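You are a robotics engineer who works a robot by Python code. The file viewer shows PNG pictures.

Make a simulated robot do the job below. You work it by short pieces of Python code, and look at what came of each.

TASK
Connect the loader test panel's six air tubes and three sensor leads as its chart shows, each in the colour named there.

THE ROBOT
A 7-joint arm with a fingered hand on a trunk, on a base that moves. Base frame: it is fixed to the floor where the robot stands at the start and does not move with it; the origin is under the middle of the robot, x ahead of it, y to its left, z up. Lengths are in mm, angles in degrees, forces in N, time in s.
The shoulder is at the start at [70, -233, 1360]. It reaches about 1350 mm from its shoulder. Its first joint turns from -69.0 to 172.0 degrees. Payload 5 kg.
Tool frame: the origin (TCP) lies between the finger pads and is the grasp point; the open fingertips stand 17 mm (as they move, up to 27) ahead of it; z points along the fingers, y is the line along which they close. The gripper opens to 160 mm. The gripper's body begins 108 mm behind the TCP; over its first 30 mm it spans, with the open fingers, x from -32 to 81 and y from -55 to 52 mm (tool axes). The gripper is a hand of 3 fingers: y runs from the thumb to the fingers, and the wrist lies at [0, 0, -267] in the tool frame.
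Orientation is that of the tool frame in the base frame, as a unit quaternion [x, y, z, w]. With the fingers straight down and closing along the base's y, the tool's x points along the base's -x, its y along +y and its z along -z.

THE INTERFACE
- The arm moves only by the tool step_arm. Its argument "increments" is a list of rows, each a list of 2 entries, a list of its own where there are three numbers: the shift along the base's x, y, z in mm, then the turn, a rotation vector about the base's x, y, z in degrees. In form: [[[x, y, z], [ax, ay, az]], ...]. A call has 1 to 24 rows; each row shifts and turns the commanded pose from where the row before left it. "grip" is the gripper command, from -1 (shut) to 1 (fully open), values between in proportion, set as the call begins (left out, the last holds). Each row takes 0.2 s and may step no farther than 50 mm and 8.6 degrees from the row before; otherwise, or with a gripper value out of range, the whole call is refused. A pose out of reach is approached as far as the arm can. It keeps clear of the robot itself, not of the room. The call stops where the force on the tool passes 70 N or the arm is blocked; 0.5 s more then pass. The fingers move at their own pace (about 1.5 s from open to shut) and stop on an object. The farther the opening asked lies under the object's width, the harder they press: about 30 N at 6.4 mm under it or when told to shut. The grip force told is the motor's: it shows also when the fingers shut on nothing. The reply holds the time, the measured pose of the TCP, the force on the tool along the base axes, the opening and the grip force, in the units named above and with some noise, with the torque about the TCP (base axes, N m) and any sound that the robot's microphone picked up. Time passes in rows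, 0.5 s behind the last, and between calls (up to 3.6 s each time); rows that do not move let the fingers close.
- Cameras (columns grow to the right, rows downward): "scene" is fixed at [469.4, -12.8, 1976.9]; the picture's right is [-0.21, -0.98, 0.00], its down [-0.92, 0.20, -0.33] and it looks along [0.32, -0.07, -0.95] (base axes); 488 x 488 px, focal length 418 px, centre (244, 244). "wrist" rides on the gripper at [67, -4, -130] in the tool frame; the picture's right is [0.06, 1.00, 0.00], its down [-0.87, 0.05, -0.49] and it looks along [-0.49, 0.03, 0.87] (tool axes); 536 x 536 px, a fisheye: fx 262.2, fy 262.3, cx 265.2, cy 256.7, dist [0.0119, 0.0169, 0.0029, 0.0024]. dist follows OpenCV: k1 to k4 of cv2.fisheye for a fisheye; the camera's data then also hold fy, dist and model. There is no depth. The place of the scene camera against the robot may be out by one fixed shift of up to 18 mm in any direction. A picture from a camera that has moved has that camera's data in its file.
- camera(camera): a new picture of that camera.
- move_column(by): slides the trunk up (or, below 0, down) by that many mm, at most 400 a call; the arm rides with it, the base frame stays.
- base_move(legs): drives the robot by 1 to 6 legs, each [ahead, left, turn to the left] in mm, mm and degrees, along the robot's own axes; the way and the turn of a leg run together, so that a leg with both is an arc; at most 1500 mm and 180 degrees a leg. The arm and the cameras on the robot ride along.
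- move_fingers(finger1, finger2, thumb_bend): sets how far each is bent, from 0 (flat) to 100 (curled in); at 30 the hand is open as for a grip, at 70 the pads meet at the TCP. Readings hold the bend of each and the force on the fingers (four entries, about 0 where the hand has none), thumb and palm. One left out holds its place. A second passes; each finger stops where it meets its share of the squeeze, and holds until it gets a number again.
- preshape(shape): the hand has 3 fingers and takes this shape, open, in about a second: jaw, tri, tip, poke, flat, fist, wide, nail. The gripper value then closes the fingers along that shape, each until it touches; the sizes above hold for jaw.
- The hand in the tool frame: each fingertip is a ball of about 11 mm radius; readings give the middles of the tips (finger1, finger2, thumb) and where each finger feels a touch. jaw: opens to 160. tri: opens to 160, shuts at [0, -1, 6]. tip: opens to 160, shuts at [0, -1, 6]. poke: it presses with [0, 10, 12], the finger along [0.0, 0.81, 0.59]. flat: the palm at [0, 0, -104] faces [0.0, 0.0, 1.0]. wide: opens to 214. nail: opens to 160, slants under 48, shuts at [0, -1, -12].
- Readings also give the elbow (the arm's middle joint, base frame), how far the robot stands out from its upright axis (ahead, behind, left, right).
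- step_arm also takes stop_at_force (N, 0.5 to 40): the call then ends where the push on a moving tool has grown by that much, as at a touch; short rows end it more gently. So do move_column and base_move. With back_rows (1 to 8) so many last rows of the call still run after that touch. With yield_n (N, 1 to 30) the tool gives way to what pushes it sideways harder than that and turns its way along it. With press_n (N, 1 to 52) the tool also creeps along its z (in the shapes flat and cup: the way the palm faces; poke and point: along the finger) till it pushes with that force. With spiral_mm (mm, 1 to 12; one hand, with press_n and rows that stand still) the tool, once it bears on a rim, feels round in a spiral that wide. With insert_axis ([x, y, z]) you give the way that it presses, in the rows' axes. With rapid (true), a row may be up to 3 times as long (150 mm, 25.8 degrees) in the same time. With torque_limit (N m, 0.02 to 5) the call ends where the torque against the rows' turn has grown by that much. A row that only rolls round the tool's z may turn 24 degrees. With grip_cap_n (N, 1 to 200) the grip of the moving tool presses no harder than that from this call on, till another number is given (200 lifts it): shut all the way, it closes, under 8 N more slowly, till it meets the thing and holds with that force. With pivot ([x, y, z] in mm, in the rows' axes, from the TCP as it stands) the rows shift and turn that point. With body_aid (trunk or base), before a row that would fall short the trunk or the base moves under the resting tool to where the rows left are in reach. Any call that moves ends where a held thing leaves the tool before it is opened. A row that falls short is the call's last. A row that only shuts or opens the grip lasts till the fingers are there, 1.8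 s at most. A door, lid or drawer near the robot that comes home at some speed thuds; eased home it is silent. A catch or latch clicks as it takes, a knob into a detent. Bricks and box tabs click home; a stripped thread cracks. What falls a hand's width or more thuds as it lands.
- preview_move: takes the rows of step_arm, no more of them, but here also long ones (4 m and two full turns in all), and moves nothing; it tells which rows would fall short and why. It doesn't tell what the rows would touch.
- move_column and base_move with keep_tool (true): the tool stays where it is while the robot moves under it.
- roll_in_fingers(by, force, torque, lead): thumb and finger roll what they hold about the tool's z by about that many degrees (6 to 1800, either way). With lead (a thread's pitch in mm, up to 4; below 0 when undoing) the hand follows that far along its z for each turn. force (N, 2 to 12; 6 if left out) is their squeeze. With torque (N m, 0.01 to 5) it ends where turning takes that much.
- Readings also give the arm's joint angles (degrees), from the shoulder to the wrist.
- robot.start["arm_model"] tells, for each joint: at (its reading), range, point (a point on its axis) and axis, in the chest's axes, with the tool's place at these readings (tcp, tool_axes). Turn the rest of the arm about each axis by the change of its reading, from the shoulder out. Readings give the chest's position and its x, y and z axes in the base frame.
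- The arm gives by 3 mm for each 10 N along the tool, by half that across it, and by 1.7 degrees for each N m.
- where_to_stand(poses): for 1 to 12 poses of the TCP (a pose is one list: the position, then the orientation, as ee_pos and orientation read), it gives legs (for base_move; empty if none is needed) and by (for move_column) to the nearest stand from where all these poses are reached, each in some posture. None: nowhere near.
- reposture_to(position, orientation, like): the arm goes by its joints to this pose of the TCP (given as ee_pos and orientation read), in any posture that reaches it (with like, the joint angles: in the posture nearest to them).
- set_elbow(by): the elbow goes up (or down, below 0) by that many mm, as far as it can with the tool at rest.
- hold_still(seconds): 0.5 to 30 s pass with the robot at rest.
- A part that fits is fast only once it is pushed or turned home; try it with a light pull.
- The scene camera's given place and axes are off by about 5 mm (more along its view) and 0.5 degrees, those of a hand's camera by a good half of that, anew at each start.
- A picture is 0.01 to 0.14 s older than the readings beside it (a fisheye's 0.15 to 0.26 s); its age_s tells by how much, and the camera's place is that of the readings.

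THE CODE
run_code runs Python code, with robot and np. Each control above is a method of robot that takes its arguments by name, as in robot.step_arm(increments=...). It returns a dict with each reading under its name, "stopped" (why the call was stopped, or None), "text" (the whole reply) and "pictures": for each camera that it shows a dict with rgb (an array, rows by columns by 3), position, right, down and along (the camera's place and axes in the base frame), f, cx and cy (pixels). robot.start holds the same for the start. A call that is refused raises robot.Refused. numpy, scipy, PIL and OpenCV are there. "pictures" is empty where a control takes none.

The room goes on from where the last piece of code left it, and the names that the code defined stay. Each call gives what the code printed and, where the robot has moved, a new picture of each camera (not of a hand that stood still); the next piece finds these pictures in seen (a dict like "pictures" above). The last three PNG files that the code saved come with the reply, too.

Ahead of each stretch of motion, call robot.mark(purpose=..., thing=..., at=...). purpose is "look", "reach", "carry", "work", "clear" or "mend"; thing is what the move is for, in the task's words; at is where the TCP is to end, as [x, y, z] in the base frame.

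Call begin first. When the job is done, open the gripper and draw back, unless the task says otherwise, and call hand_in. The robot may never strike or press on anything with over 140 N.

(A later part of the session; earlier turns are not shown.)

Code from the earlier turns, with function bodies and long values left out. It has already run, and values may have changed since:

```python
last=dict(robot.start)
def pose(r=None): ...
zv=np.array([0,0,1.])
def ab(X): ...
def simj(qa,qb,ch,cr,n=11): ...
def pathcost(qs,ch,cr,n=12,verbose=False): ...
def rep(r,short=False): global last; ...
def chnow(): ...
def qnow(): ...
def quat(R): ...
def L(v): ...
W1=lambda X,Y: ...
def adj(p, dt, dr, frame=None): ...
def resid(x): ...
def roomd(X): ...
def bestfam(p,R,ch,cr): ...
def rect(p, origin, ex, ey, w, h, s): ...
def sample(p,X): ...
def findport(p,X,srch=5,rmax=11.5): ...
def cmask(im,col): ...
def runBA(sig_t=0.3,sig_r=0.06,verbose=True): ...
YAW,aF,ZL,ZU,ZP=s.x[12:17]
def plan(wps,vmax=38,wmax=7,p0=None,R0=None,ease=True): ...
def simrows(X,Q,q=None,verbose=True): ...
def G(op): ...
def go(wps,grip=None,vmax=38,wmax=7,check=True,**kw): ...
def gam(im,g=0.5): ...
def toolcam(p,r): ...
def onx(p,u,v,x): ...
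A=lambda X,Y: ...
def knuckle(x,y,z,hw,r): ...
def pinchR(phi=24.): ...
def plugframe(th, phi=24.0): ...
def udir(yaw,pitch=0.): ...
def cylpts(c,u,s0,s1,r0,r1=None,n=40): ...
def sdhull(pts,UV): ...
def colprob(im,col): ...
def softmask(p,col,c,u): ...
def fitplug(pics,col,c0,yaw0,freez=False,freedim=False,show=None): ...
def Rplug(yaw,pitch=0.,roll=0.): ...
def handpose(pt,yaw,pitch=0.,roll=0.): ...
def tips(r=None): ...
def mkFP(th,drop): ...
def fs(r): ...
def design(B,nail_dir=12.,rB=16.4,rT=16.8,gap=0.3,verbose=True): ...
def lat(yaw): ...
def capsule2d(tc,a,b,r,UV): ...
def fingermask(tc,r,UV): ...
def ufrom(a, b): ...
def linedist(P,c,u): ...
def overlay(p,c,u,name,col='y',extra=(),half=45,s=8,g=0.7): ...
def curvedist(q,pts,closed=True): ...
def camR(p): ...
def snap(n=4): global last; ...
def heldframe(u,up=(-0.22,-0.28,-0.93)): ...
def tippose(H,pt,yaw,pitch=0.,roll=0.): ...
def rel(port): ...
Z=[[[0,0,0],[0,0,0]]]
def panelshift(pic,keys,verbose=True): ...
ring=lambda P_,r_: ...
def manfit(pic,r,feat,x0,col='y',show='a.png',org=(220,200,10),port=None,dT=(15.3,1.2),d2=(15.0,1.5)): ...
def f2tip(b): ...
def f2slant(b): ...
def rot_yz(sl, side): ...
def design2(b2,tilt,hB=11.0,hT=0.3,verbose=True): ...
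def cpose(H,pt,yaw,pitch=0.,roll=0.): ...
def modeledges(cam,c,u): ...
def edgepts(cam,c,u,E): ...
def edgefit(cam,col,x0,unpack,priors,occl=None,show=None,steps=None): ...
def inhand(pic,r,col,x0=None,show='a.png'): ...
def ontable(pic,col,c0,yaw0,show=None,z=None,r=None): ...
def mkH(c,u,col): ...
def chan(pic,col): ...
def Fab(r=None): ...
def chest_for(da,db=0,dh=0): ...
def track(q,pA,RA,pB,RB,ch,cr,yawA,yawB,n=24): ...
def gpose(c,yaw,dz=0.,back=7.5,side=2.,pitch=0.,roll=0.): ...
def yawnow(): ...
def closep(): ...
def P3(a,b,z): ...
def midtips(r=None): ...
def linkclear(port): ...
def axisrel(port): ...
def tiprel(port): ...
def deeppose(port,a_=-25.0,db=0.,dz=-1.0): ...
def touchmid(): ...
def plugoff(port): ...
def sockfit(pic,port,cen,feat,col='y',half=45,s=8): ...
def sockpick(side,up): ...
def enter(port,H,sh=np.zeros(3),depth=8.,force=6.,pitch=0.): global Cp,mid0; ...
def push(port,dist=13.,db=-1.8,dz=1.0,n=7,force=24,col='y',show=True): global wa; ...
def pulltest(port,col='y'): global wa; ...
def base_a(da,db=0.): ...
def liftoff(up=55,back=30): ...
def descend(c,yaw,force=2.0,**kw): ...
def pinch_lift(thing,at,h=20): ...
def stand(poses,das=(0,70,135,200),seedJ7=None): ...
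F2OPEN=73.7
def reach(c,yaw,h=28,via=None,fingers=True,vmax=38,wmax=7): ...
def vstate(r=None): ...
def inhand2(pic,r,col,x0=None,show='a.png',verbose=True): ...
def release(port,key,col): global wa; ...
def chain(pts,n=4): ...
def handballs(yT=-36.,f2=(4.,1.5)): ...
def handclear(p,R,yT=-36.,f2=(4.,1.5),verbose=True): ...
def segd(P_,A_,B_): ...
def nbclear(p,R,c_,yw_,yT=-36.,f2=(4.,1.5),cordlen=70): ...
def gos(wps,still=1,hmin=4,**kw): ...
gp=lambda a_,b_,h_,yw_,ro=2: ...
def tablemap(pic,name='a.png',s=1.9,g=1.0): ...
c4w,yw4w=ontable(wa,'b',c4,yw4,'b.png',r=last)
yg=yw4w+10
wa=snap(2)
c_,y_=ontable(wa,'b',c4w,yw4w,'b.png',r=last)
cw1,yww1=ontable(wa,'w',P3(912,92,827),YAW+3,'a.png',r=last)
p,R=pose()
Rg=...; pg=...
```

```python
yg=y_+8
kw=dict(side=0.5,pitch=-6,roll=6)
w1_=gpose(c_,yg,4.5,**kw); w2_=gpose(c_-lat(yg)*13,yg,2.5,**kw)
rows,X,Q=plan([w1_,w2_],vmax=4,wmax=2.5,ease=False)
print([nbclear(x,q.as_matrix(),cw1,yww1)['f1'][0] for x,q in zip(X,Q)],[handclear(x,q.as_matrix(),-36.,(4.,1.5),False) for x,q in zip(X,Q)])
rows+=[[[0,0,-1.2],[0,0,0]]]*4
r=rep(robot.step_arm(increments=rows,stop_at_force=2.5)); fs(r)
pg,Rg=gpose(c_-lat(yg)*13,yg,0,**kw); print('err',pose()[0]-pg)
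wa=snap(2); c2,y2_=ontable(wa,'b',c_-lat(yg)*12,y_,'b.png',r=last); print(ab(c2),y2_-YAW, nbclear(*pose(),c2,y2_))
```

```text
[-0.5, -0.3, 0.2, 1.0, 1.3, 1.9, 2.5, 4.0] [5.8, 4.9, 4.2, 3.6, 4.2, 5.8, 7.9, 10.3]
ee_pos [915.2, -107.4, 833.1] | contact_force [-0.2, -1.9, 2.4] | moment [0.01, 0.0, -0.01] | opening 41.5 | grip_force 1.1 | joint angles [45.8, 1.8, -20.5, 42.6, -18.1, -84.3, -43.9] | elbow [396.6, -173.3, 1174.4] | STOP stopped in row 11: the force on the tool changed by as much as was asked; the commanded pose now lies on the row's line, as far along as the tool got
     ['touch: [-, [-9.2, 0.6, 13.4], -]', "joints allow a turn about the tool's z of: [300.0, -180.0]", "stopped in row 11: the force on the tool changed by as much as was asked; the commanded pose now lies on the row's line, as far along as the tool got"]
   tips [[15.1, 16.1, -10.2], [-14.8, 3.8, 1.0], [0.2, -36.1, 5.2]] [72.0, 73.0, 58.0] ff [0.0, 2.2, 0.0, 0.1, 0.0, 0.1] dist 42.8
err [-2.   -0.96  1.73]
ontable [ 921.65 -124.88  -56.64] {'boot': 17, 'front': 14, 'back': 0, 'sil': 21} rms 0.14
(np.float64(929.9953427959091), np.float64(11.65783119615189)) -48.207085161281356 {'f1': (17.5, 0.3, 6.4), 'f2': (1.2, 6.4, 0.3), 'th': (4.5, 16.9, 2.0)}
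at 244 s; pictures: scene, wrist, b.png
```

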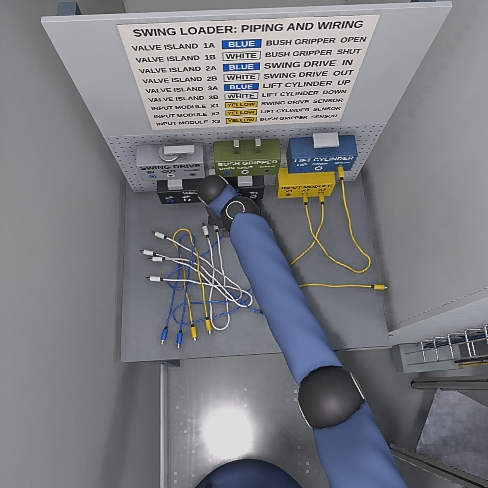

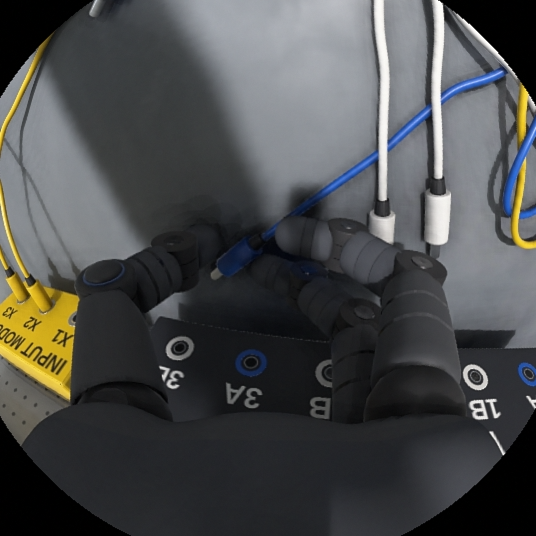

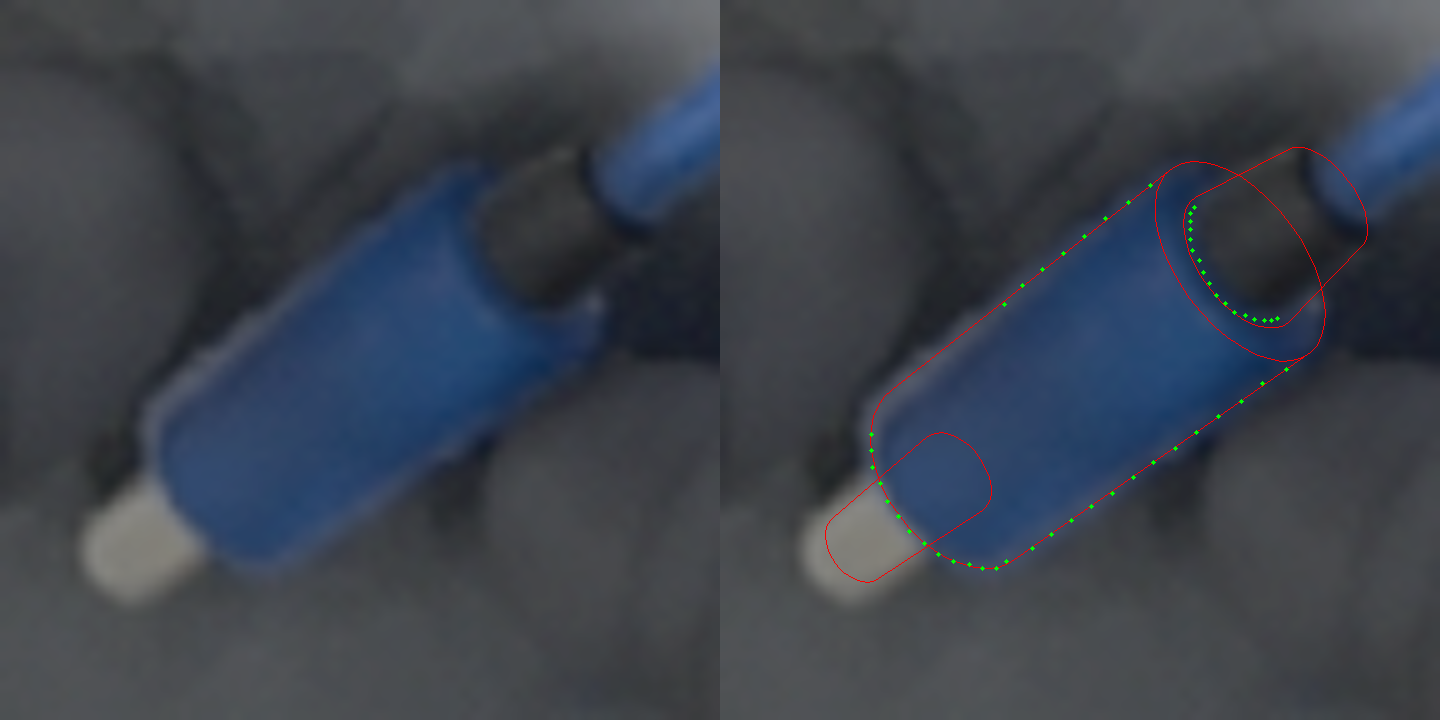

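```python
def onplug(c,yw):
    T=tips(); u=udir(yw); l=lat(yw)
    print('   f2 s,l,z',np.array([(T[1]-c)@u,(T[1]-c)@l,(T[1]-c)[2]]).round(1),' th',np.array([(T[2]-c)@u,(T[2]-c)@l,(T[2]-c)[2]]).round(1),' hand yaw off %.1f'%(yawnow()-1-yw))
onplug(c2,y2_)
cw1b,yww1b=ontable(wa,'w',cw1,yww1,None,r=last)
for off in [2,5,8,11,14]:
    pg,Rg=gpose(c2,y2_+off,1.0,**kw); p,R=pose()
    print(off,(pg-p).round(1),'box',handclear(pg,Rg,-36.,(4.,1.5),False),'w1',nbclear(pg,Rg,cw1b,yww1b)['f1'], nbclear(pg,Rg,c2,y2_))
```

```text
f2 s,l,z [-10.2  17.7   5. ]  th [  6.1 -21.9   6.9]  hand yaw off 13.5
ontable [912.27 -40.28   0.37] {'boot': 17, 'front': 1, 'back': 6, 'sil': 15} rms 0.39
2 [0.4 1.5 0.6] box 8.7 w1 (1.1, 16.1, 7.0) {'f1': (19.4, 4.4, 7.0), 'f2': (0.5, 6.1, 0.9), 'th': (7.8, 15.8, 2.6)}
5 [-0.6  1.2  0.6] box 10.2 w1 (1.1, 13.8, 7.0) {'f1': (19.3, 2.9, 7.0), 'f2': (0.1, 5.4, 0.9), 'th': (7.8, 16.4, 2.6)}
8 [-1.6  0.8  0.6] box 11.8 w1 (1.2, 11.6, 7.0) {'f1': (19.1, 1.6, 7.0), 'f2': (-0.4, 4.8, 0.9), 'th': (7.7, 17.0, 2.6)}
11 [-2.6  0.3  0.6] box 13.6 w1 (1.4, 9.6, 7.0) {'f1': (19.1, 0.5, 7.0), 'f2': (-0.8, 4.1, 0.9), 'th': (7.6, 17.6, 2.6)}
14 [-3.6 -0.1  0.6] box 15.5 w1 (1.7, 8.2, 7.0) {'f1': (19.0, -0.3, 7.0), 'f2': (-1.2, 3.4, 0.9), 'th': (7.4, 18.2, 2.6)}
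at 244 s; pictures: none, as the robot has not moved
```

```python
pg,Rg=gpose(c2,y2_+5,0.9,**kw)
rows,X,Q=plan([(pg,Rg)],vmax=4,wmax=4.5,ease=False)
r=rep(robot.step_arm(increments=rows)); fs(r)
r=rep(robot.move_fingers(thumb_bend=64.5)); fs(r)
r=rep(robot.move_fingers(thumb_bend=64,finger2=77)); fs(r); vstate()
wa=snap(2); c3,y3_=ontable(wa,'b',c2,y2_,'b.png',r=last); onplug(c3,y3_)
```

```text
ee_pos [915.1, -104.7, 832.2] | contact_force [0.2, 0.5, 0.1] | moment [-0.03, -0.02, 0.01] | opening 41.5 | grip_force 0.1 | joint angles [47.0, 0.7, -19.8, 40.0, -14.0, -85.4, -39.9] | elbow [402.2, -161.8, 1181.8]  
     ["joints allow a turn about the tool's z of: [280.0, -170.0]"]
   tips [[15.1, 16.1, -10.2], [-14.8, 3.8, 1.0], [0.2, -36.1, 5.2]] [72.0, 73.0, 58.0] ff [0.0, 0.0, 0.0, 0.1, 0.1, 0.0] dist 42.8
ee_pos [915.8, -106.6, 837.3] | contact_force [-0.8, -1.5, 7.2] | moment [-0.19, 0.09, -0.02] | opening 28.3 | grip_force 4.1 | joint angles [47.0, 0.7, -19.9, 40.3, -14.1, -85.8, -39.9] | elbow [400.8, -166.1, 1182.9]  
     ['mean force: [-0.27, -0.69, 2.84]', 'touch: [-, [-9.8, -0.2, 8.9], [4.9, -21.8, 20.1]]']
   tips [[15.1, 16.1, -10.2], [-14.8, 7.2, 3.3], [0.4, -20.9, 6.6]] [72.0, 72.0, 68.0] ff [0.0, 0.6, 0.0, 0.0, 6.7, 0.0] dist 32.1
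ee_pos [915.1, -106.3, 835.1] | contact_force [0.2, -0.4, 3.3] | moment [-0.02, -0.02, 0.02] | opening 25.4 | grip_force 3.0 | joint angles [46.9, 0.8, -19.9, 40.4, -14.1, -85.7, -39.9] | elbow [403.0, -167.0, 1182.2]  
     ['mean force: [0.05, -0.23, 1.26]', 'touch: [-, [-9.7, -10.8, 2.7], -]']
   tips [[15.1, 16.1, -10.2], [-14.5, -7.4, -5.6], [0.5, -19.3, 4.3]] [72.0, 79.0, 65.0] ff [0.0, 5.7, 0.0, 0.0, 0.0, 0.1] dist 21.6
   dist 21.6  f2 touch offset [ 4.8 -3.4  8.3] 10.2  thumb offset None
ontable [ 921.35 -124.4   -56.64] {'boot': 0, 'front': 1, 'back': 0, 'sil': 0} rms 0.00
   f2 s,l,z [-3.9  8.  16. ]  th [ -7.5 -11.2   6.8]  hand yaw off 5.2
at 250 s; pictures: scene, wrist, b.png
```

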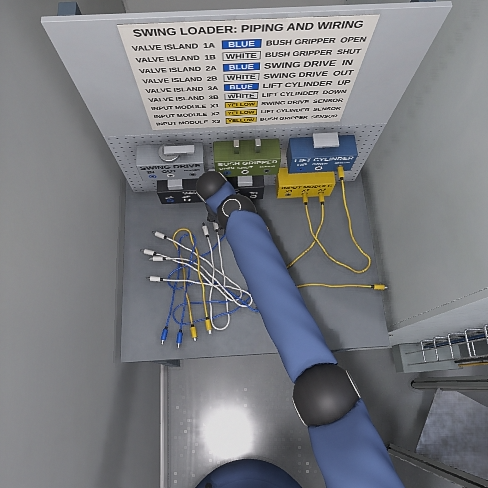

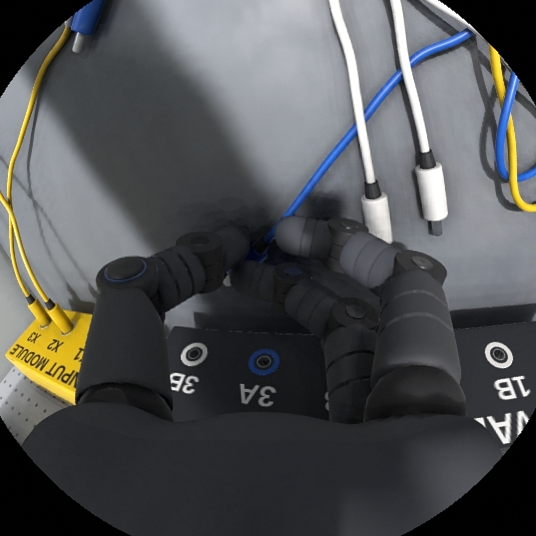

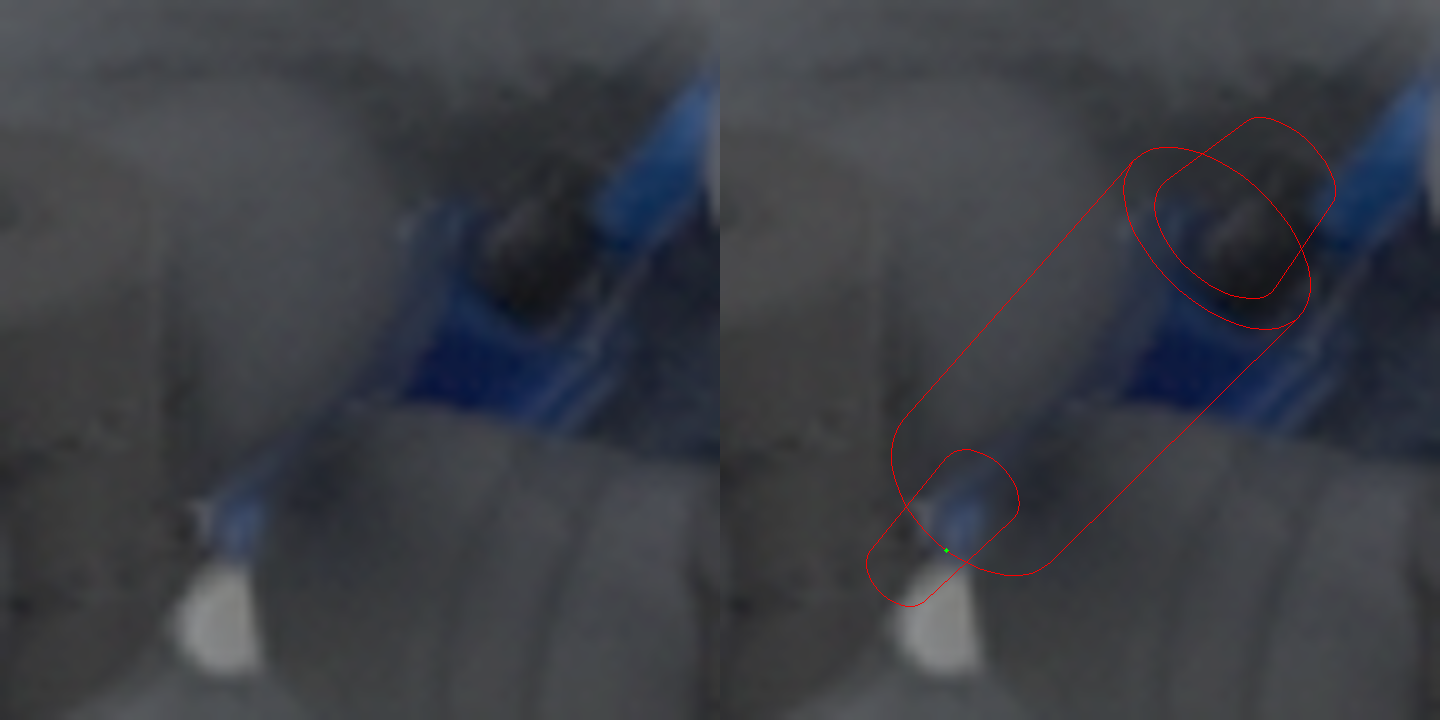

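```python
robot.mark(purpose='mend',thing='blue air tube end for 3A',at=L(pose()[0]))
r=rep(robot.move_fingers(thumb_bend=58.5,finger2=F2OPEN)); fs(r)
wa=snap(2); c3,y3_=ontable(wa,'b',c2,y2_+5,'b.png',r=last); onplug(c3,y3_); print(ab(c3),y3_-YAW)
cw1b,yww1b=ontable(wa,'w',cw1b,yww1b,'a.png',r=last); print(ab(cw1b))
for pit,rl in [(-6,2),(-8,2),(-10,2),(-8,1)]:
    for d in [0,6,12,18]:
        pg,Rg=gpose(c3-lat(y3_+3)*d,y3_+3,0,side=0.5,pitch=pit,roll=rl)
        print(pit,rl,d,'box',handclear(pg,Rg,-36.,(4.,1.5),False),'w1',nbclear(pg,Rg,cw1b,yww1b)['f1'],'thumb nail z %.1f'%((pg+Rg@np.array([4.9,-21.8,20.1]))[2]-820), 'f2 nail z %.1f'%((pg+Rg@np.array([-9.2,0.6,13.4]))[2]-820))
```

```text
ee_pos [916.3, -106.7, 838.0] | contact_force [1.1, -2.8, 12.7] | moment [-0.1, -0.11, -0.02] | opening 39.3 | grip_force 6.4 | joint angles [47.0, 0.8, -19.9, 40.6, -14.0, -85.8, -39.8] | elbow [400.8, -164.9, 1183.9]  
     ['mean force: [0.59, -1.74, 8.73]', 'touch: [-, [-9.1, -2.7, 7.0], -]']
   tips [[15.1, 16.1, -10.2], [-15.6, 1.2, -2.6], [-0.6, -34.6, 3.6]] [72.0, 75.0, 57.0] ff [0.1, 11.9, 0.0, 0.0, 0.1, 0.0] dist 39.3
ontable [ 923.54 -125.42  -43.16] {'boot': 4, 'front': 6, 'back': 1, 'sil': 8} rms 0.76
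   f2 s,l,z [-5.1 16.8 16.7]  th [ -5.7 -22.5  15.7]  hand yaw off -8.3
(np.float64(931.9510985862455), np.float64(11.402684479465293)) -34.730414826367934
ontable [912.74 -39.89   0.97] {'boot': 17, 'front': 11, 'back': 6, 'sil': 26} rms 0.52
(np.float64(908.7203422900111), np.float64(94.42557446917198))
-6 2 0 box 11.5 w1 (-1.4, 4.8, 5.1) thumb nail z -3.2 f2 nail z -1.2
-6 2 6 box 14.0 w1 (-0.0, 5.2, 5.1) thumb nail z -3.2 f2 nail z -1.2
-6 2 12 box 16.6 w1 (2.6, 6.9, 5.1) thumb nail z -3.2 f2 nail z -1.2
-6 2 18 box 19.3 w1 (4.8, 8.5, 5.1) thumb nail z -3.2 f2 nail z -1.2
-8 2 0 box 8.2 w1 (0.4, 6.5, 6.3) thumb nail z -3.2 f2 nail z -1.2
-8 2 6 box 10.4 w1 (2.0, 7.2, 6.3) thumb nail z -3.2 f2 nail z -1.2
-8 2 12 box 12.9 w1 (4.4, 8.8, 6.3) thumb nail z -3.2 f2 nail z -1.2
-8 2 18 box 15.5 w1 (6.7, 10.7, 6.3) thumb nail z -3.2 f2 nail z -1.2
-10 2 0 box 5.1 w1 (2.1, 8.3, 7.4) thumb nail z -3.1 f2 nail z -1.1
-10 2 6 box 7.1 w1 (4.0, 9.3, 7.4) thumb nail z -3.1 f2 nail z -1.1
-10 2 12 box 9.3 w1 (6.2, 10.8, 7.4) thumb nail z -3.1 f2 nail z -1.1
-10 2 18 box 11.7 w1 (8.6, 12.8, 7.4) thumb nail z -3.1 f2 nail z -1.1
-8 1 0 box 6.6 w1 (-0.4, 5.8, 6.0) thumb nail z -2.8 f2 nail z -1.3
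-8 1 6 box 8.9 w1 (1.0, 6.3, 6.0) thumb nail z -2.8 f2 nail z -1.3
-8 1 12 box 11.3 w1 (3.5, 7.9, 6.0) thumb nail z -2.8 f2 nail z -1.3
-8 1 18 box 13.9 w1 (5.6, 9.6, 6.0) thumb nail z -2.8 f2 nail z -1.3
at 251 s; pictures: scene, wrist, b.png, a.png
```

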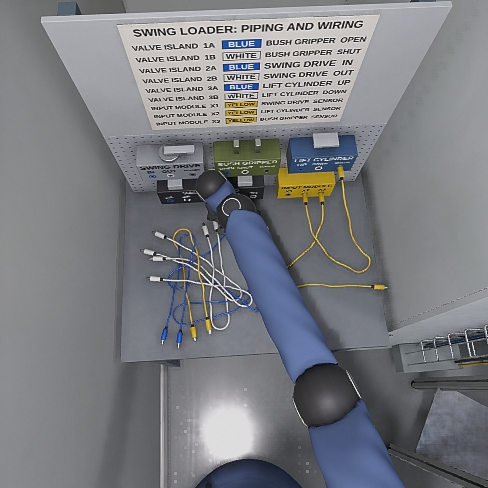

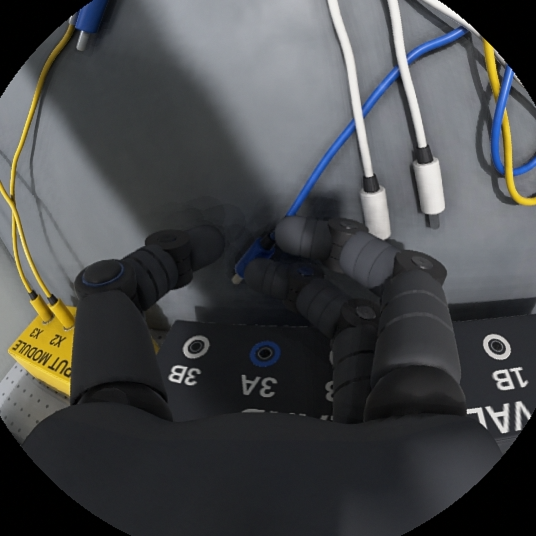

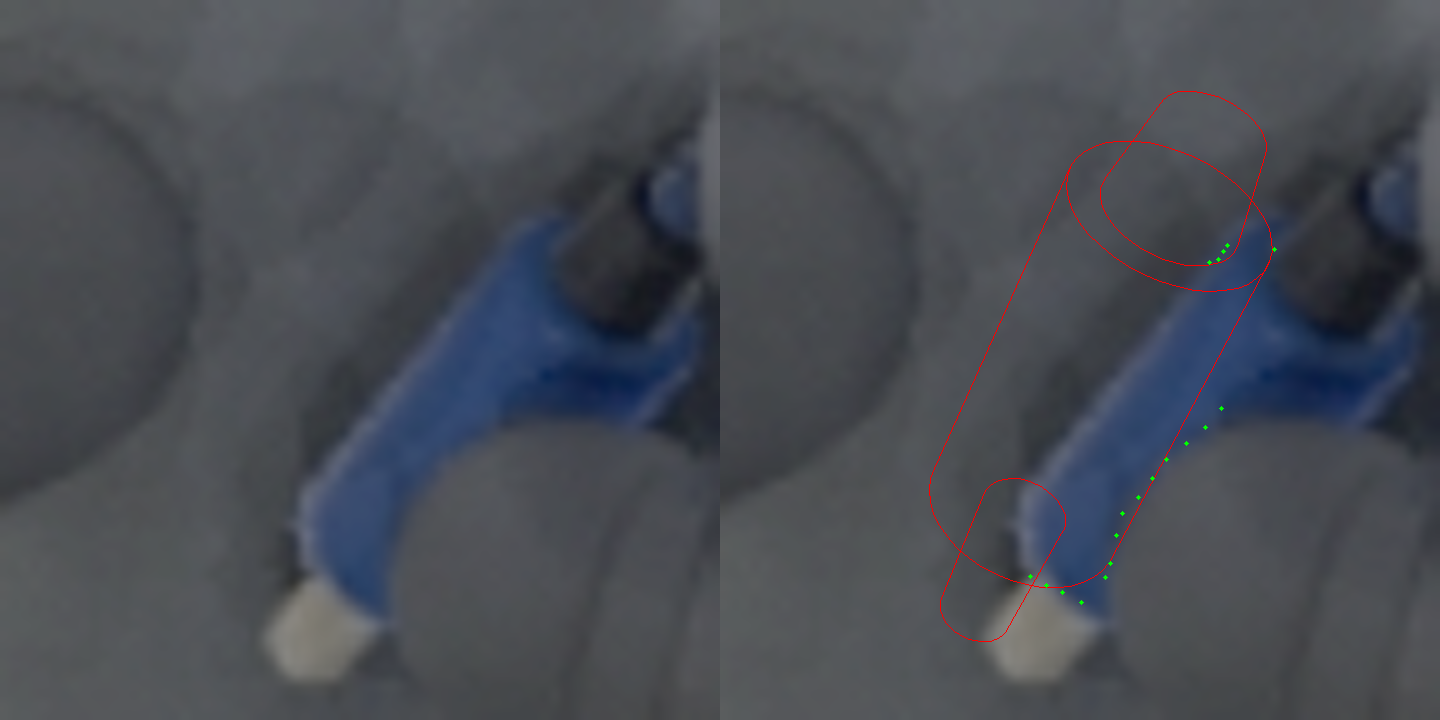

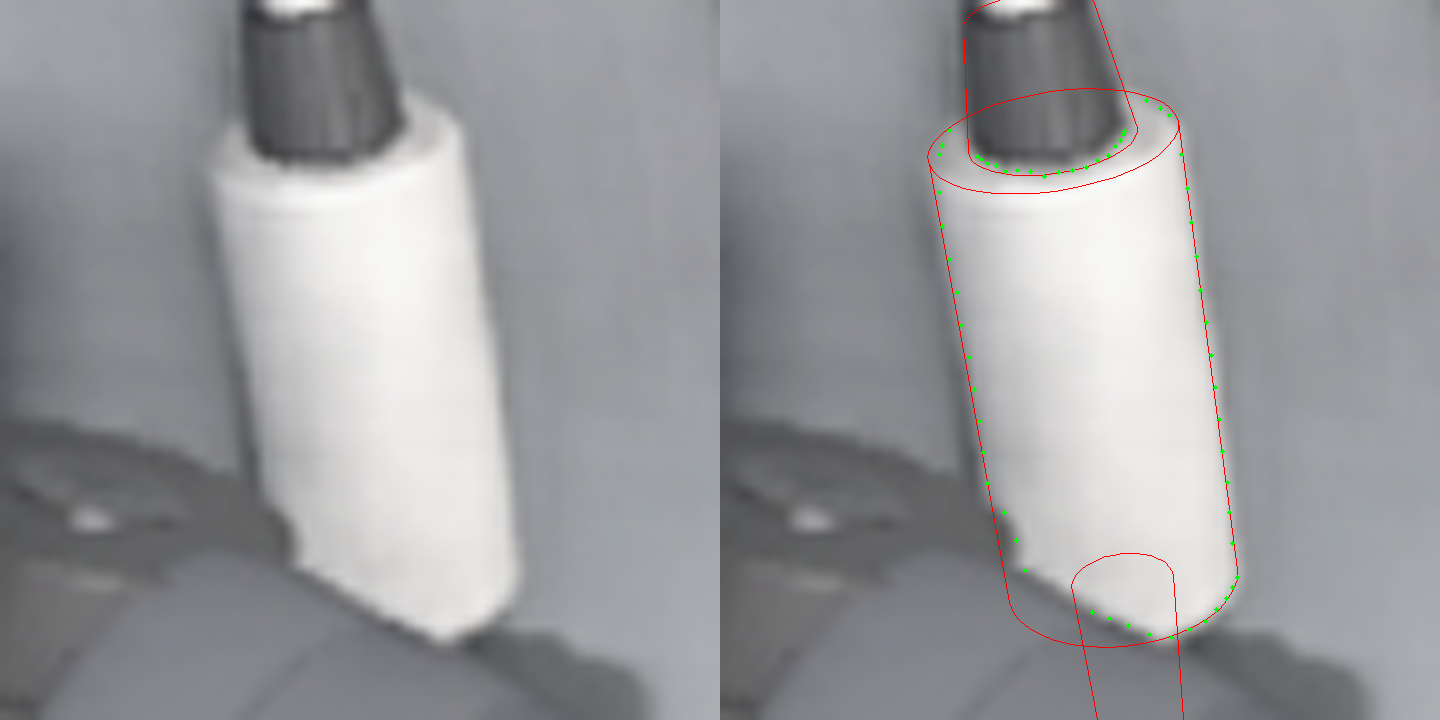

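```python
p,R=pose()
kw=dict(side=0.5,pitch=-8,roll=0)
cg=c3+lat(y2_+5)*5
pg,Rg=gpose(cg,y2_+7,17,**kw)
pc=np.array([915.1,-104.7,832.2])
rows=[[[0,0,7],[0,0,0]]]
rr,X,Q=plan([(pg,Rg)],vmax=5,wmax=3.5,p0=pc+zv*7,R0=R,ease=False)
print([handclear(x,q.as_matrix(),-36.,(4.,1.5),False) for x,q in zip(X,Q)])
r=rep(robot.step_arm(increments=rows+rr+Z)); fs(r)
wa=snap(2); c3,y3_=ontable(wa,'b',cg,y2_+5,'b.png',r=last); onplug(c3,y3_); print(ab(c3),y3_-YAW)
```

```text
[6.8, 0.8, -4.7, -8.6]
ee_pos [920.3, -104.4, 848.2] | contact_force [0.9, 0.2, 0.3] | moment [0.01, 0.01, -0.04] | opening 41.6 | grip_force 0.2 | joint angles [53.1, -1.4, -20.4, 29.6, -15.0, -87.3, -42.7] | elbow [437.4, -145.6, 1229.7]  
     ["joints allow a turn about the tool's z of: [260.0, -150.0]"]
   tips [[15.1, 16.1, -10.2], [-14.5, 4.1, 1.7], [0.1, -35.3, 4.5]] [72.0, 73.0, 58.0] ff [0.0, 0.0, 0.1, 0.1, 0.0, 0.0] dist 42.1
ontable [ 925.37 -121.6   -50.45] {'boot': 16, 'front': 17, 'back': 2, 'sil': 25} rms 0.19
   f2 s,l,z [-6.8 18.  18.4]  th [  0.7 -22.7  25.8]  hand yaw off 0.5
(np.float64(933.1979322189935), np.float64(15.443485092131837)) -42.019788296119145
at 254 s; pictures: scene, wrist, b.png
```

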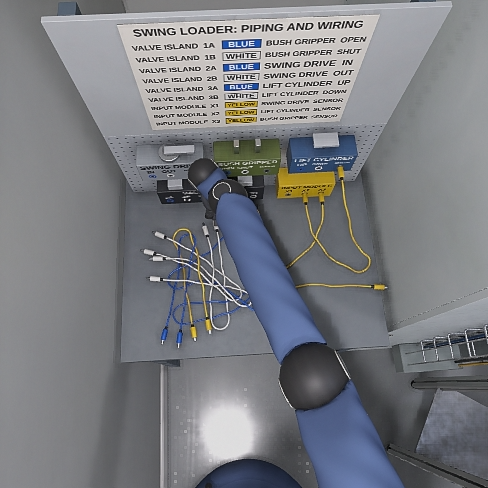

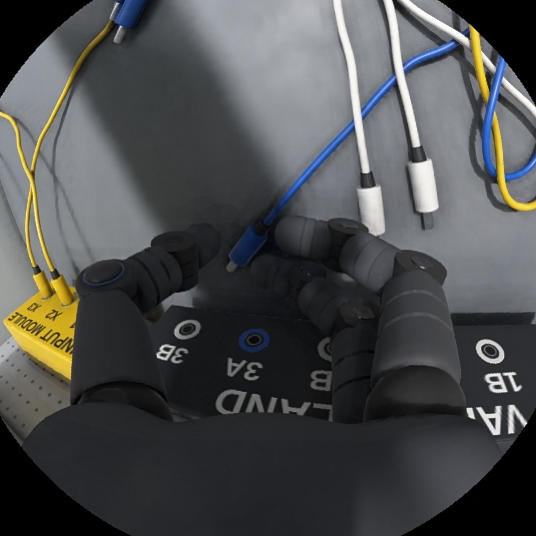

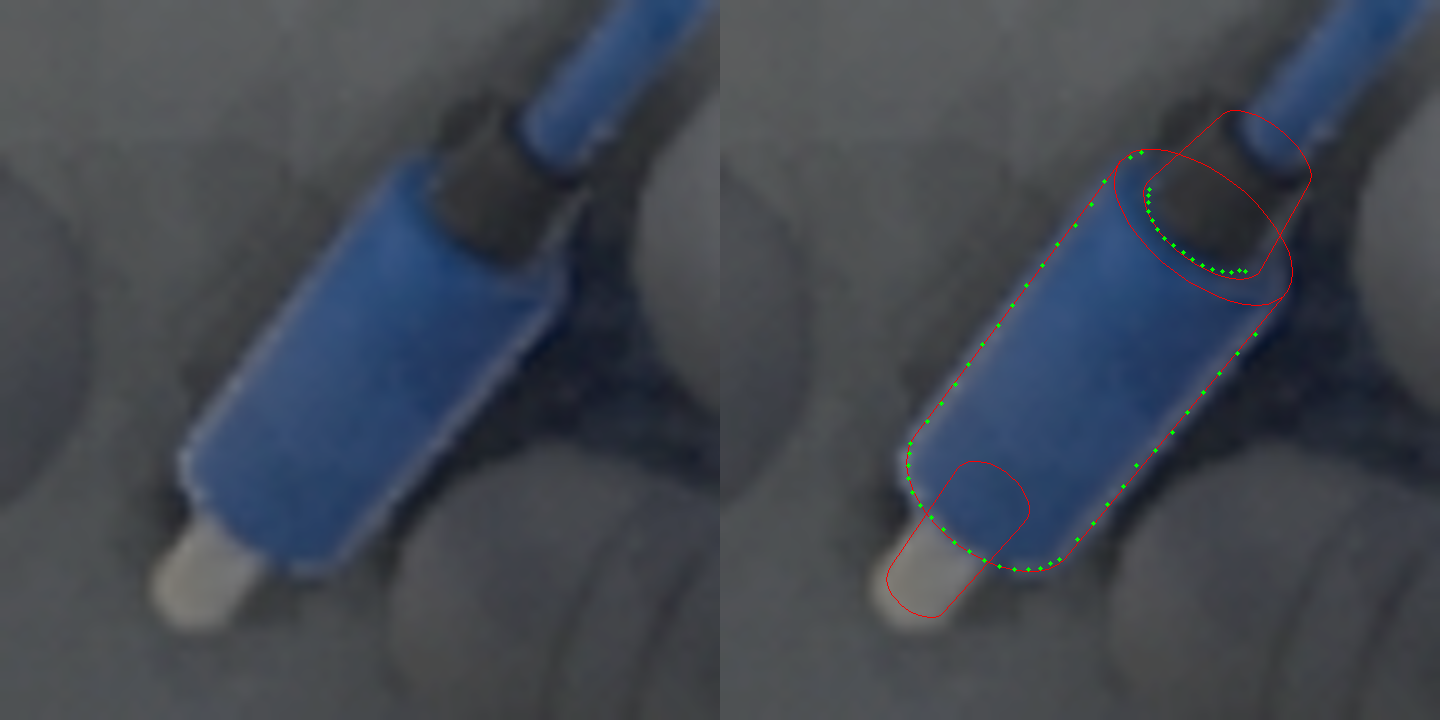

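```python
yg=y3_+4
kw=dict(side=0.5,pitch=-7,roll=0)
w1_=gpose(c3+lat(yg)*1,yg,7,**kw); w2_=gpose(c3-lat(yg)*11,yg,3.0,**kw)
rows,X,Q=plan([w1_,w2_],vmax=4,wmax=2.5,ease=False)
n1=[nbclear(x,q.as_matrix(),cw1b,yww1b)['f1'][0] for x,q in zip(X,Q)]; hc=[handclear(x,q.as_matrix(),-36.,(4.,1.5),False) for x,q in zip(X,Q)]
print(n1,hc)
assert min(n1)>0 and min(np.diff(hc))>-0.5
rows+=[[[0,0,-1.0],[0,0,0]]]*4
r=rep(robot.step_arm(increments=rows,stop_at_force=2.0)); fs(r)
pg,Rg=gpose(c3-lat(yg)*11,yg,0,**kw); print('err',pose()[0]-pg)
wa=snap(2); c2,y2_=ontable(wa,'b',c3-lat(yg)*12,y3_-4,'b.png',r=last); onplug(c2,y2_)
p,R=pose(); print('thumb nail z %.1f'%((p+R@np.array([4.9,-21.8,20.1]))[2]-820), 'f2 nail z %.1f'%((p+R@np.array([-9.2,0.6,13.4]))[2]-820))
```

```text
[12.0, 7.9, 4.5, 1.9, 0.6, -0.1, 0.3, 1.3] [-8.9, -5.2, -1.1, 2.8, 4.8, 6.5, 7.2, 8.4]
Traceback (most recent call last):
  File "code167", line 7, in <module>
    assert min(n1)>0 and min(np.diff(hc))>-0.5
           ^^^^^^^^^^^^^^^^^^^^^^^^^^^^^^^^^^^
AssertionError
at 254 s; pictures: none, as the robot has not moved
```

```python
w1_=gpose(c3+lat(yg)*0.5,yg,8,**kw); w2_=gpose(c3-lat(yg)*12,yg,3.2,**kw)
rows,X,Q=plan([w1_,w2_],vmax=4,wmax=2.5,ease=False)
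n1=[nbclear(x,q.as_matrix(),cw1b,yww1b)['f1'][0] for x,q in zip(X,Q)]; hc=[handclear(x,q.as_matrix(),-36.,(4.,1.5),False) for x,q in zip(X,Q)]
print(n1,hc)
assert min(n1)>0 and min(np.diff(hc))>-0.5
rows+=[[[0,0,-1.0],[0,0,0]]]*4
r=rep(robot.step_arm(increments=rows,stop_at_force=2.0)); fs(r)
pg,Rg=gpose(c3-lat(yg)*12,yg,0,**kw); print('err',pose()[0]-pg)
wa=snap(2); c2,y2_=ontable(wa,'b',c3-lat(yg)*13,y3_-4,'b.png',r=last); onplug(c2,y2_)
p,R=pose(); print('thumb nail z %.1f'%((p+R@np.array([4.9,-21.8,20.1]))[2]-820), 'f2 nail z %.1f'%((p+R@np.array([-9.2,0.6,13.4]))[2]-820))
```

```text
[12.0, 7.6, 4.0, 1.8, 0.6, 0.7, 1.7] [-8.9, -3.9, 0.7, 3.7, 6.2, 7.7, 9.0]
ee_pos [907.9, -110.1, 831.0] | contact_force [0.2, -0.4, 0.8] | moment [0.0, -0.03, 0.01] | opening 41.8 | grip_force 0.3 | joint angles [49.4, 0.3, -22.2, 35.5, -16.9, -87.3, -42.9] | elbow [415.9, -159.4, 1200.4]  
     ['touch: [-, [-9.4, -1.5, 12.9], -]', "joints allow a turn about the tool's z of: [280.0, -160.0]"]
   tips [[15.1, 16.1, -10.2], [-14.5, 4.1, 1.7], [0.1, -35.3, 4.5]] [72.0, 73.0, 58.0] ff [0.0, 0.6, 0.0, 0.0, 0.0, 0.0] dist 42.1
err [-0.45  0.87  0.11]
ontable [ 913.86 -129.64  -57.14] {'boot': 14, 'front': 17, 'back': 2, 'sil': 26} rms 0.22
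   f2 s,l,z [-10.5  17.6   1.1]  th [  4.  -21.3   8.5]  hand yaw off 10.8
thumb nail z -3.5 f2 nail z -2.4
at 256 s; pictures: scene, wrist, b.png
```

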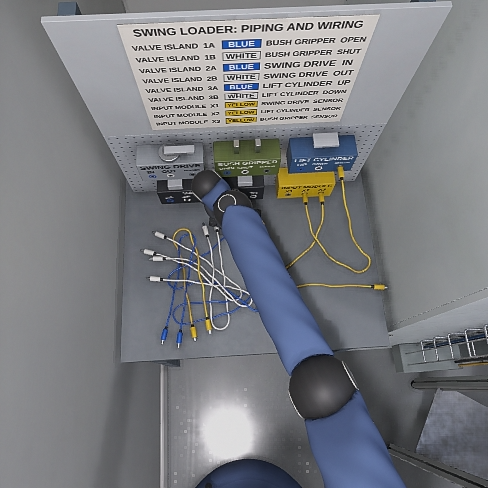

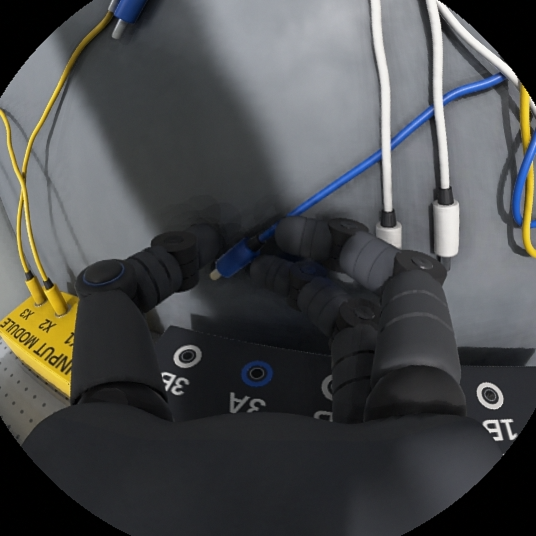

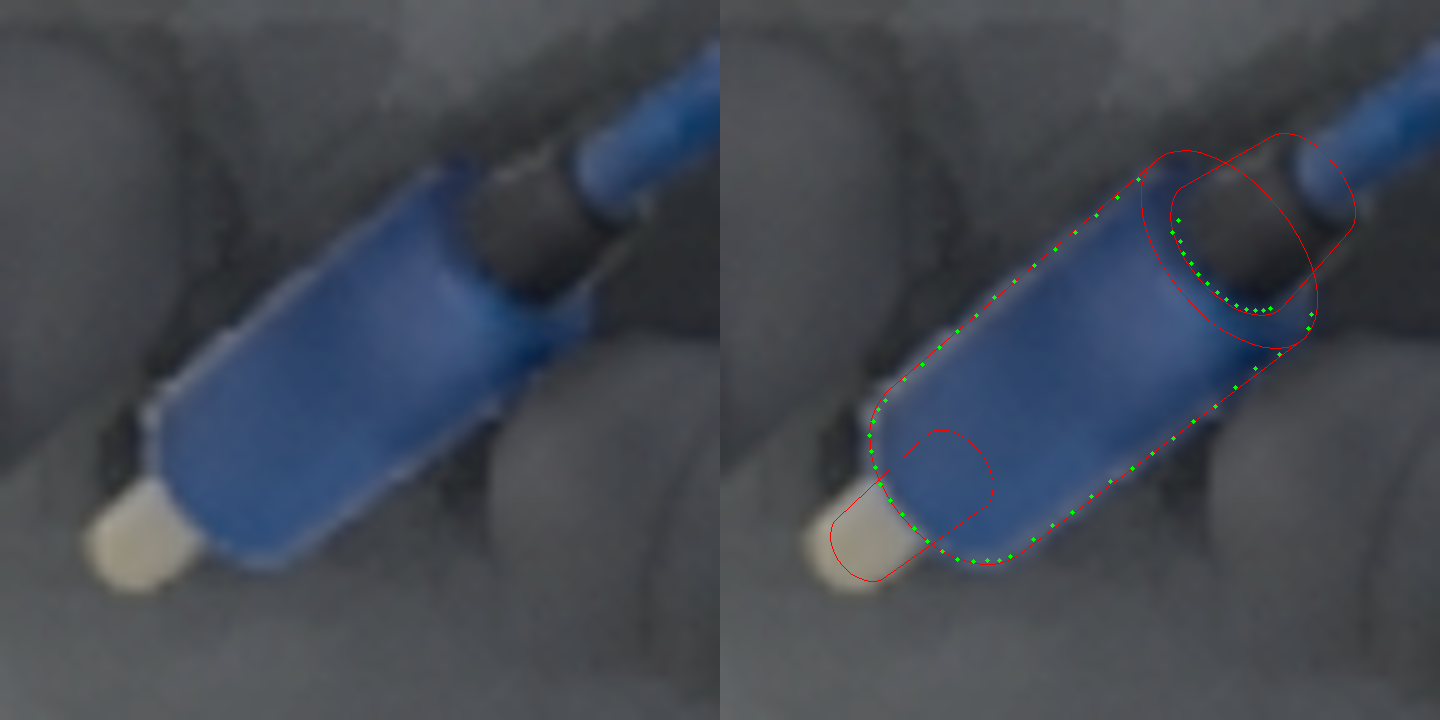

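```python
robot.mark(purpose='reach',thing='blue air tube end for 3A',at=L(pose()[0]))
r=rep(robot.move_fingers(thumb_bend=64)); fs(r); vstate()
wa=snap(2); c3,y3_=ontable(wa,'b',c2,y2_+6,'b.png',r=last); onplug(c3,y3_)
```

```text
ee_pos [908.0, -111.8, 833.3] | contact_force [0.1, -1.9, 2.7] | moment [-0.04, 0.0, -0.03] | opening 28.7 | grip_force 3.0 | joint angles [49.5, 0.4, -22.3, 35.4, -16.9, -87.4, -42.9] | elbow [416.2, -157.1, 1201.5]  
     ['mean force: [-0.26, -0.39, 2.39]', 'touch: [-, [-8.6, 0.2, 9.9], [-6.3, -13.9, 7.3]]']
   tips [[15.1, 16.1, -10.2], [-15.2, 5.4, 2.0], [0.1, -22.8, 5.7]] [72.0, 73.0, 64.0] ff [0.0, 4.0, 0.0, 0.0, 2.6, 0.0] dist 32.3
   dist 32.3  f2 touch offset [ 6.6 -5.2  7.9] 11.5  thumb offset [-6.4  8.9  1.6]
ontable [ 916.71 -128.2   -55.31] {'boot': 14, 'front': 11, 'back': 0, 'sil': 12} rms 0.40
   f2 s,l,z [-10.5  16.7   3.1]  th [ -4.4 -14.9   6.4]  hand yaw off 8.9
at 257 s; pictures: scene, wrist, b.png
```

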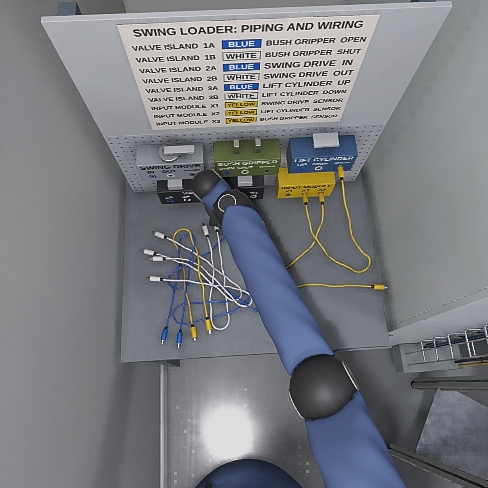

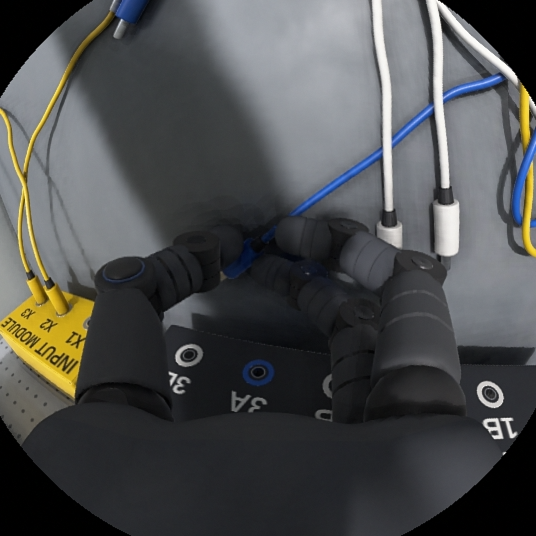

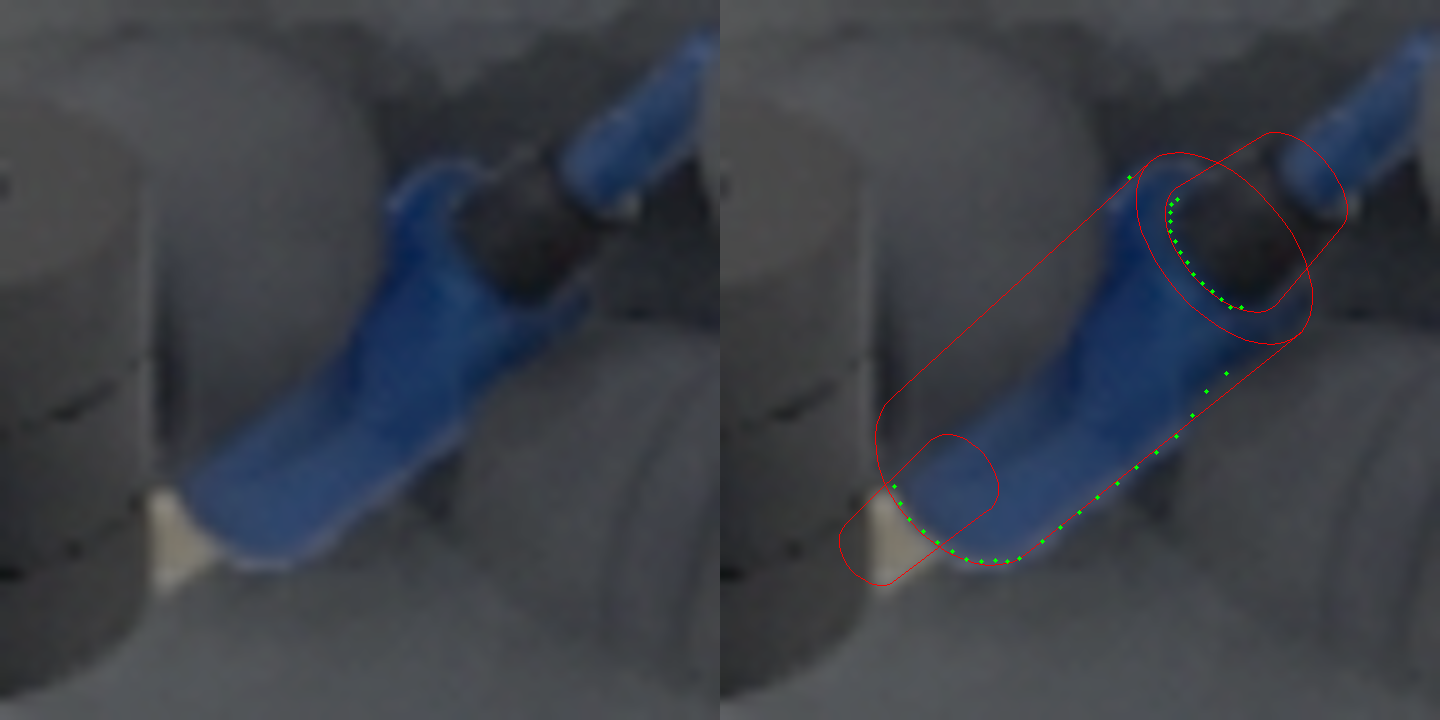

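```python
r=rep(robot.move_fingers(thumb_bend=64,finger2=77)); fs(r); vstate()
wa=snap(2); c3,y3_=ontable(wa,'b',c3,y3_+4,'b.png',r=last); onplug(c3,y3_)
```

```text
ee_pos [907.7, -111.3, 830.9] | contact_force [-1.5, 0.0, 0.1] | moment [0.01, -0.01, -0.02] | opening 31.5 | grip_force 5.1 | joint angles [49.4, 0.3, -22.2, 35.4, -16.9, -87.3, -42.9] | elbow [417.2, -158.8, 1199.2]  
     ['mean force: [0.19, -0.31, 0.53]', 'touch: [-, [-9.5, -4.5, 8.4], [-4.9, -18.3, 6.3]]']
   tips [[15.1, 16.1, -10.2], [-14.5, -0.1, -2.1], [0.0, -25.4, 2.6]] [72.0, 75.0, 62.0] ff [0.0, 4.8, 0.0, 0.1, 4.8, 0.1] dist 29.5
   dist 29.5  f2 touch offset [ 5.  -4.4 10.5] 12.4  thumb offset [-4.9  7.1  3.7]
ontable [ 918.09 -131.44  -50.46] {'boot': 15, 'front': 13, 'back': 1, 'sil': 8} rms 0.18
   f2 s,l,z [-10.9  15.3   8.4]  th [ -8.2 -14.1  10. ]  hand yaw off 4.1
at 259 s; pictures: scene, wrist, b.png
```

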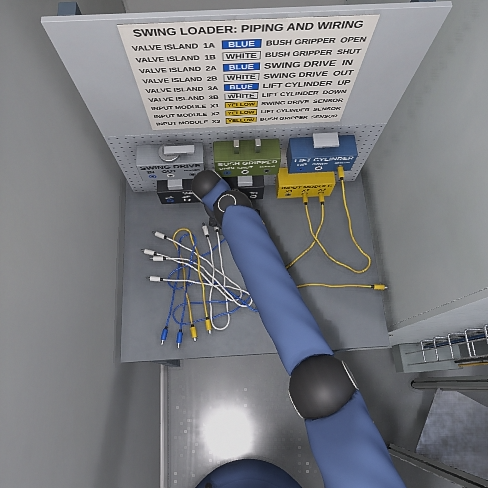

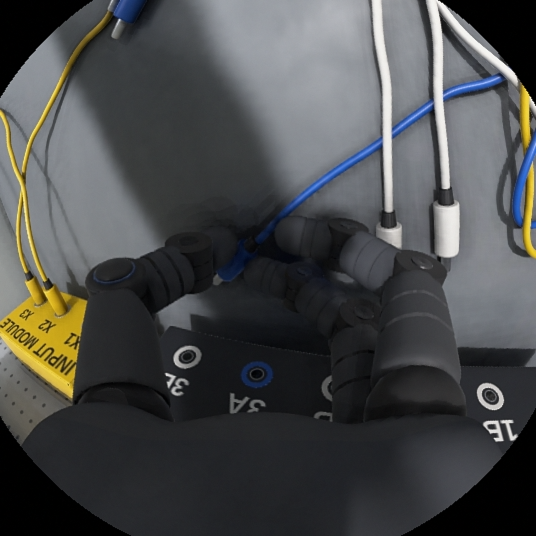

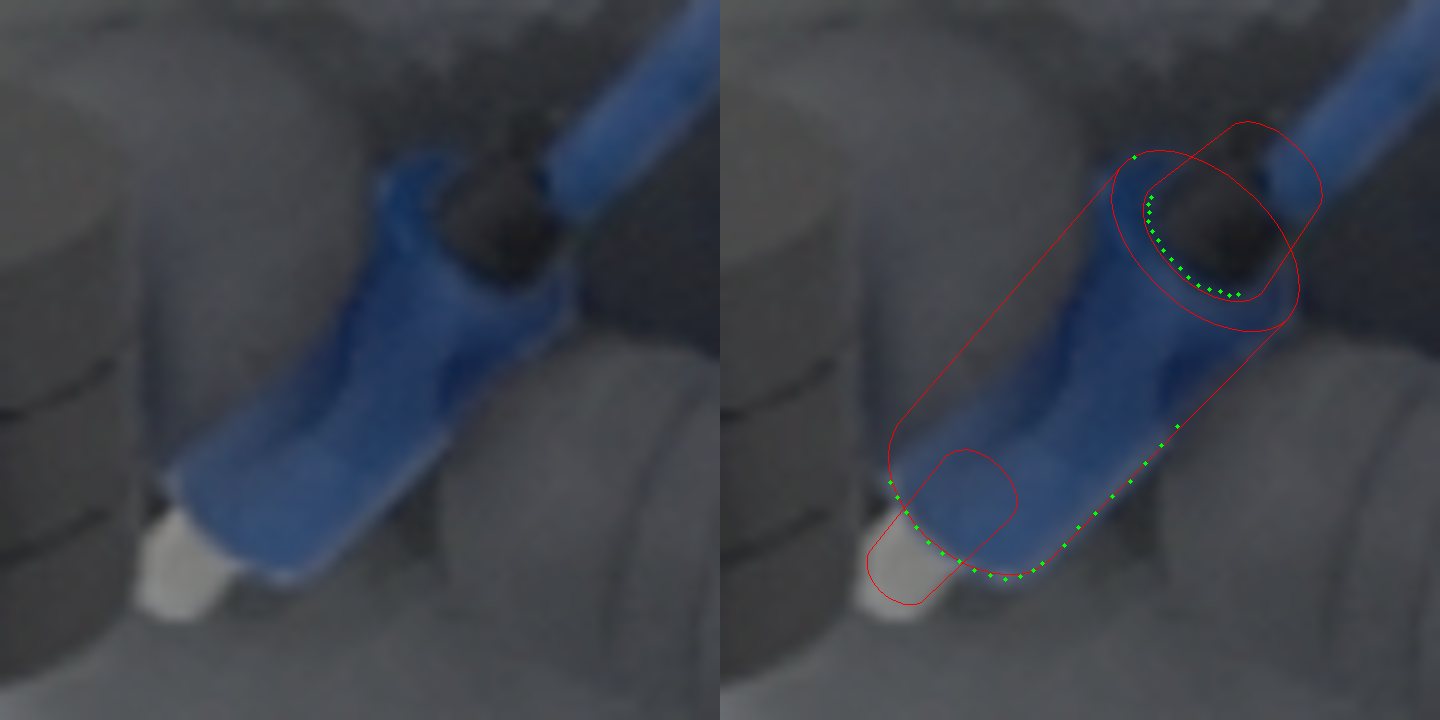

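```python
r=rep(robot.move_fingers(thumb_bend=68,finger2=80)); fs(r); vstate()
wa=snap(2); c,u,x=inhand2(wa,last,'b')
```

```text
ee_pos [908.1, -110.3, 834.2] | contact_force [-1.0, -0.7, 3.3] | moment [-0.14, 0.07, -0.02] | opening 31.0 | grip_force 12.8 | joint angles [49.6, 0.3, -22.4, 35.3, -16.8, -87.4, -42.9] | elbow [416.3, -159.0, 1200.5]  
     ['mean force: [0.09, -0.03, 1.79]', 'touch: [-, [-9.3, -2.1, 9.5], [-0.2, -18.0, 12.0]]']
   tips [[15.1, 16.1, -8.6], [-14.9, 2.8, -0.6], [-0.5, -22.8, 7.5]] [72.0, 74.0, 67.0] ff [0.1, 11.0, 0.0, 0.0, 15.1, 0.0] dist 30.5
   dist 30.5  f2 touch offset [ 5.6 -4.9 10.1] 12.5  thumb offset [0.3 4.8 4.5]
inhand c [-13.76 -12.73  12.05] phi,tilt [29.06 10.72] sd [1.01 0.17 1.59 0.62 1.05] dT 15.6 d2 18.0 dM 2.1 s_T -21.2 s_2 -22.6 tip [-36.35 -25.29  16.94] {'boot': 10, 'front': 15, 'back': 0, 'sil': 7} rms 0.15
at 260 s; pictures: scene, wrist, a.png
```

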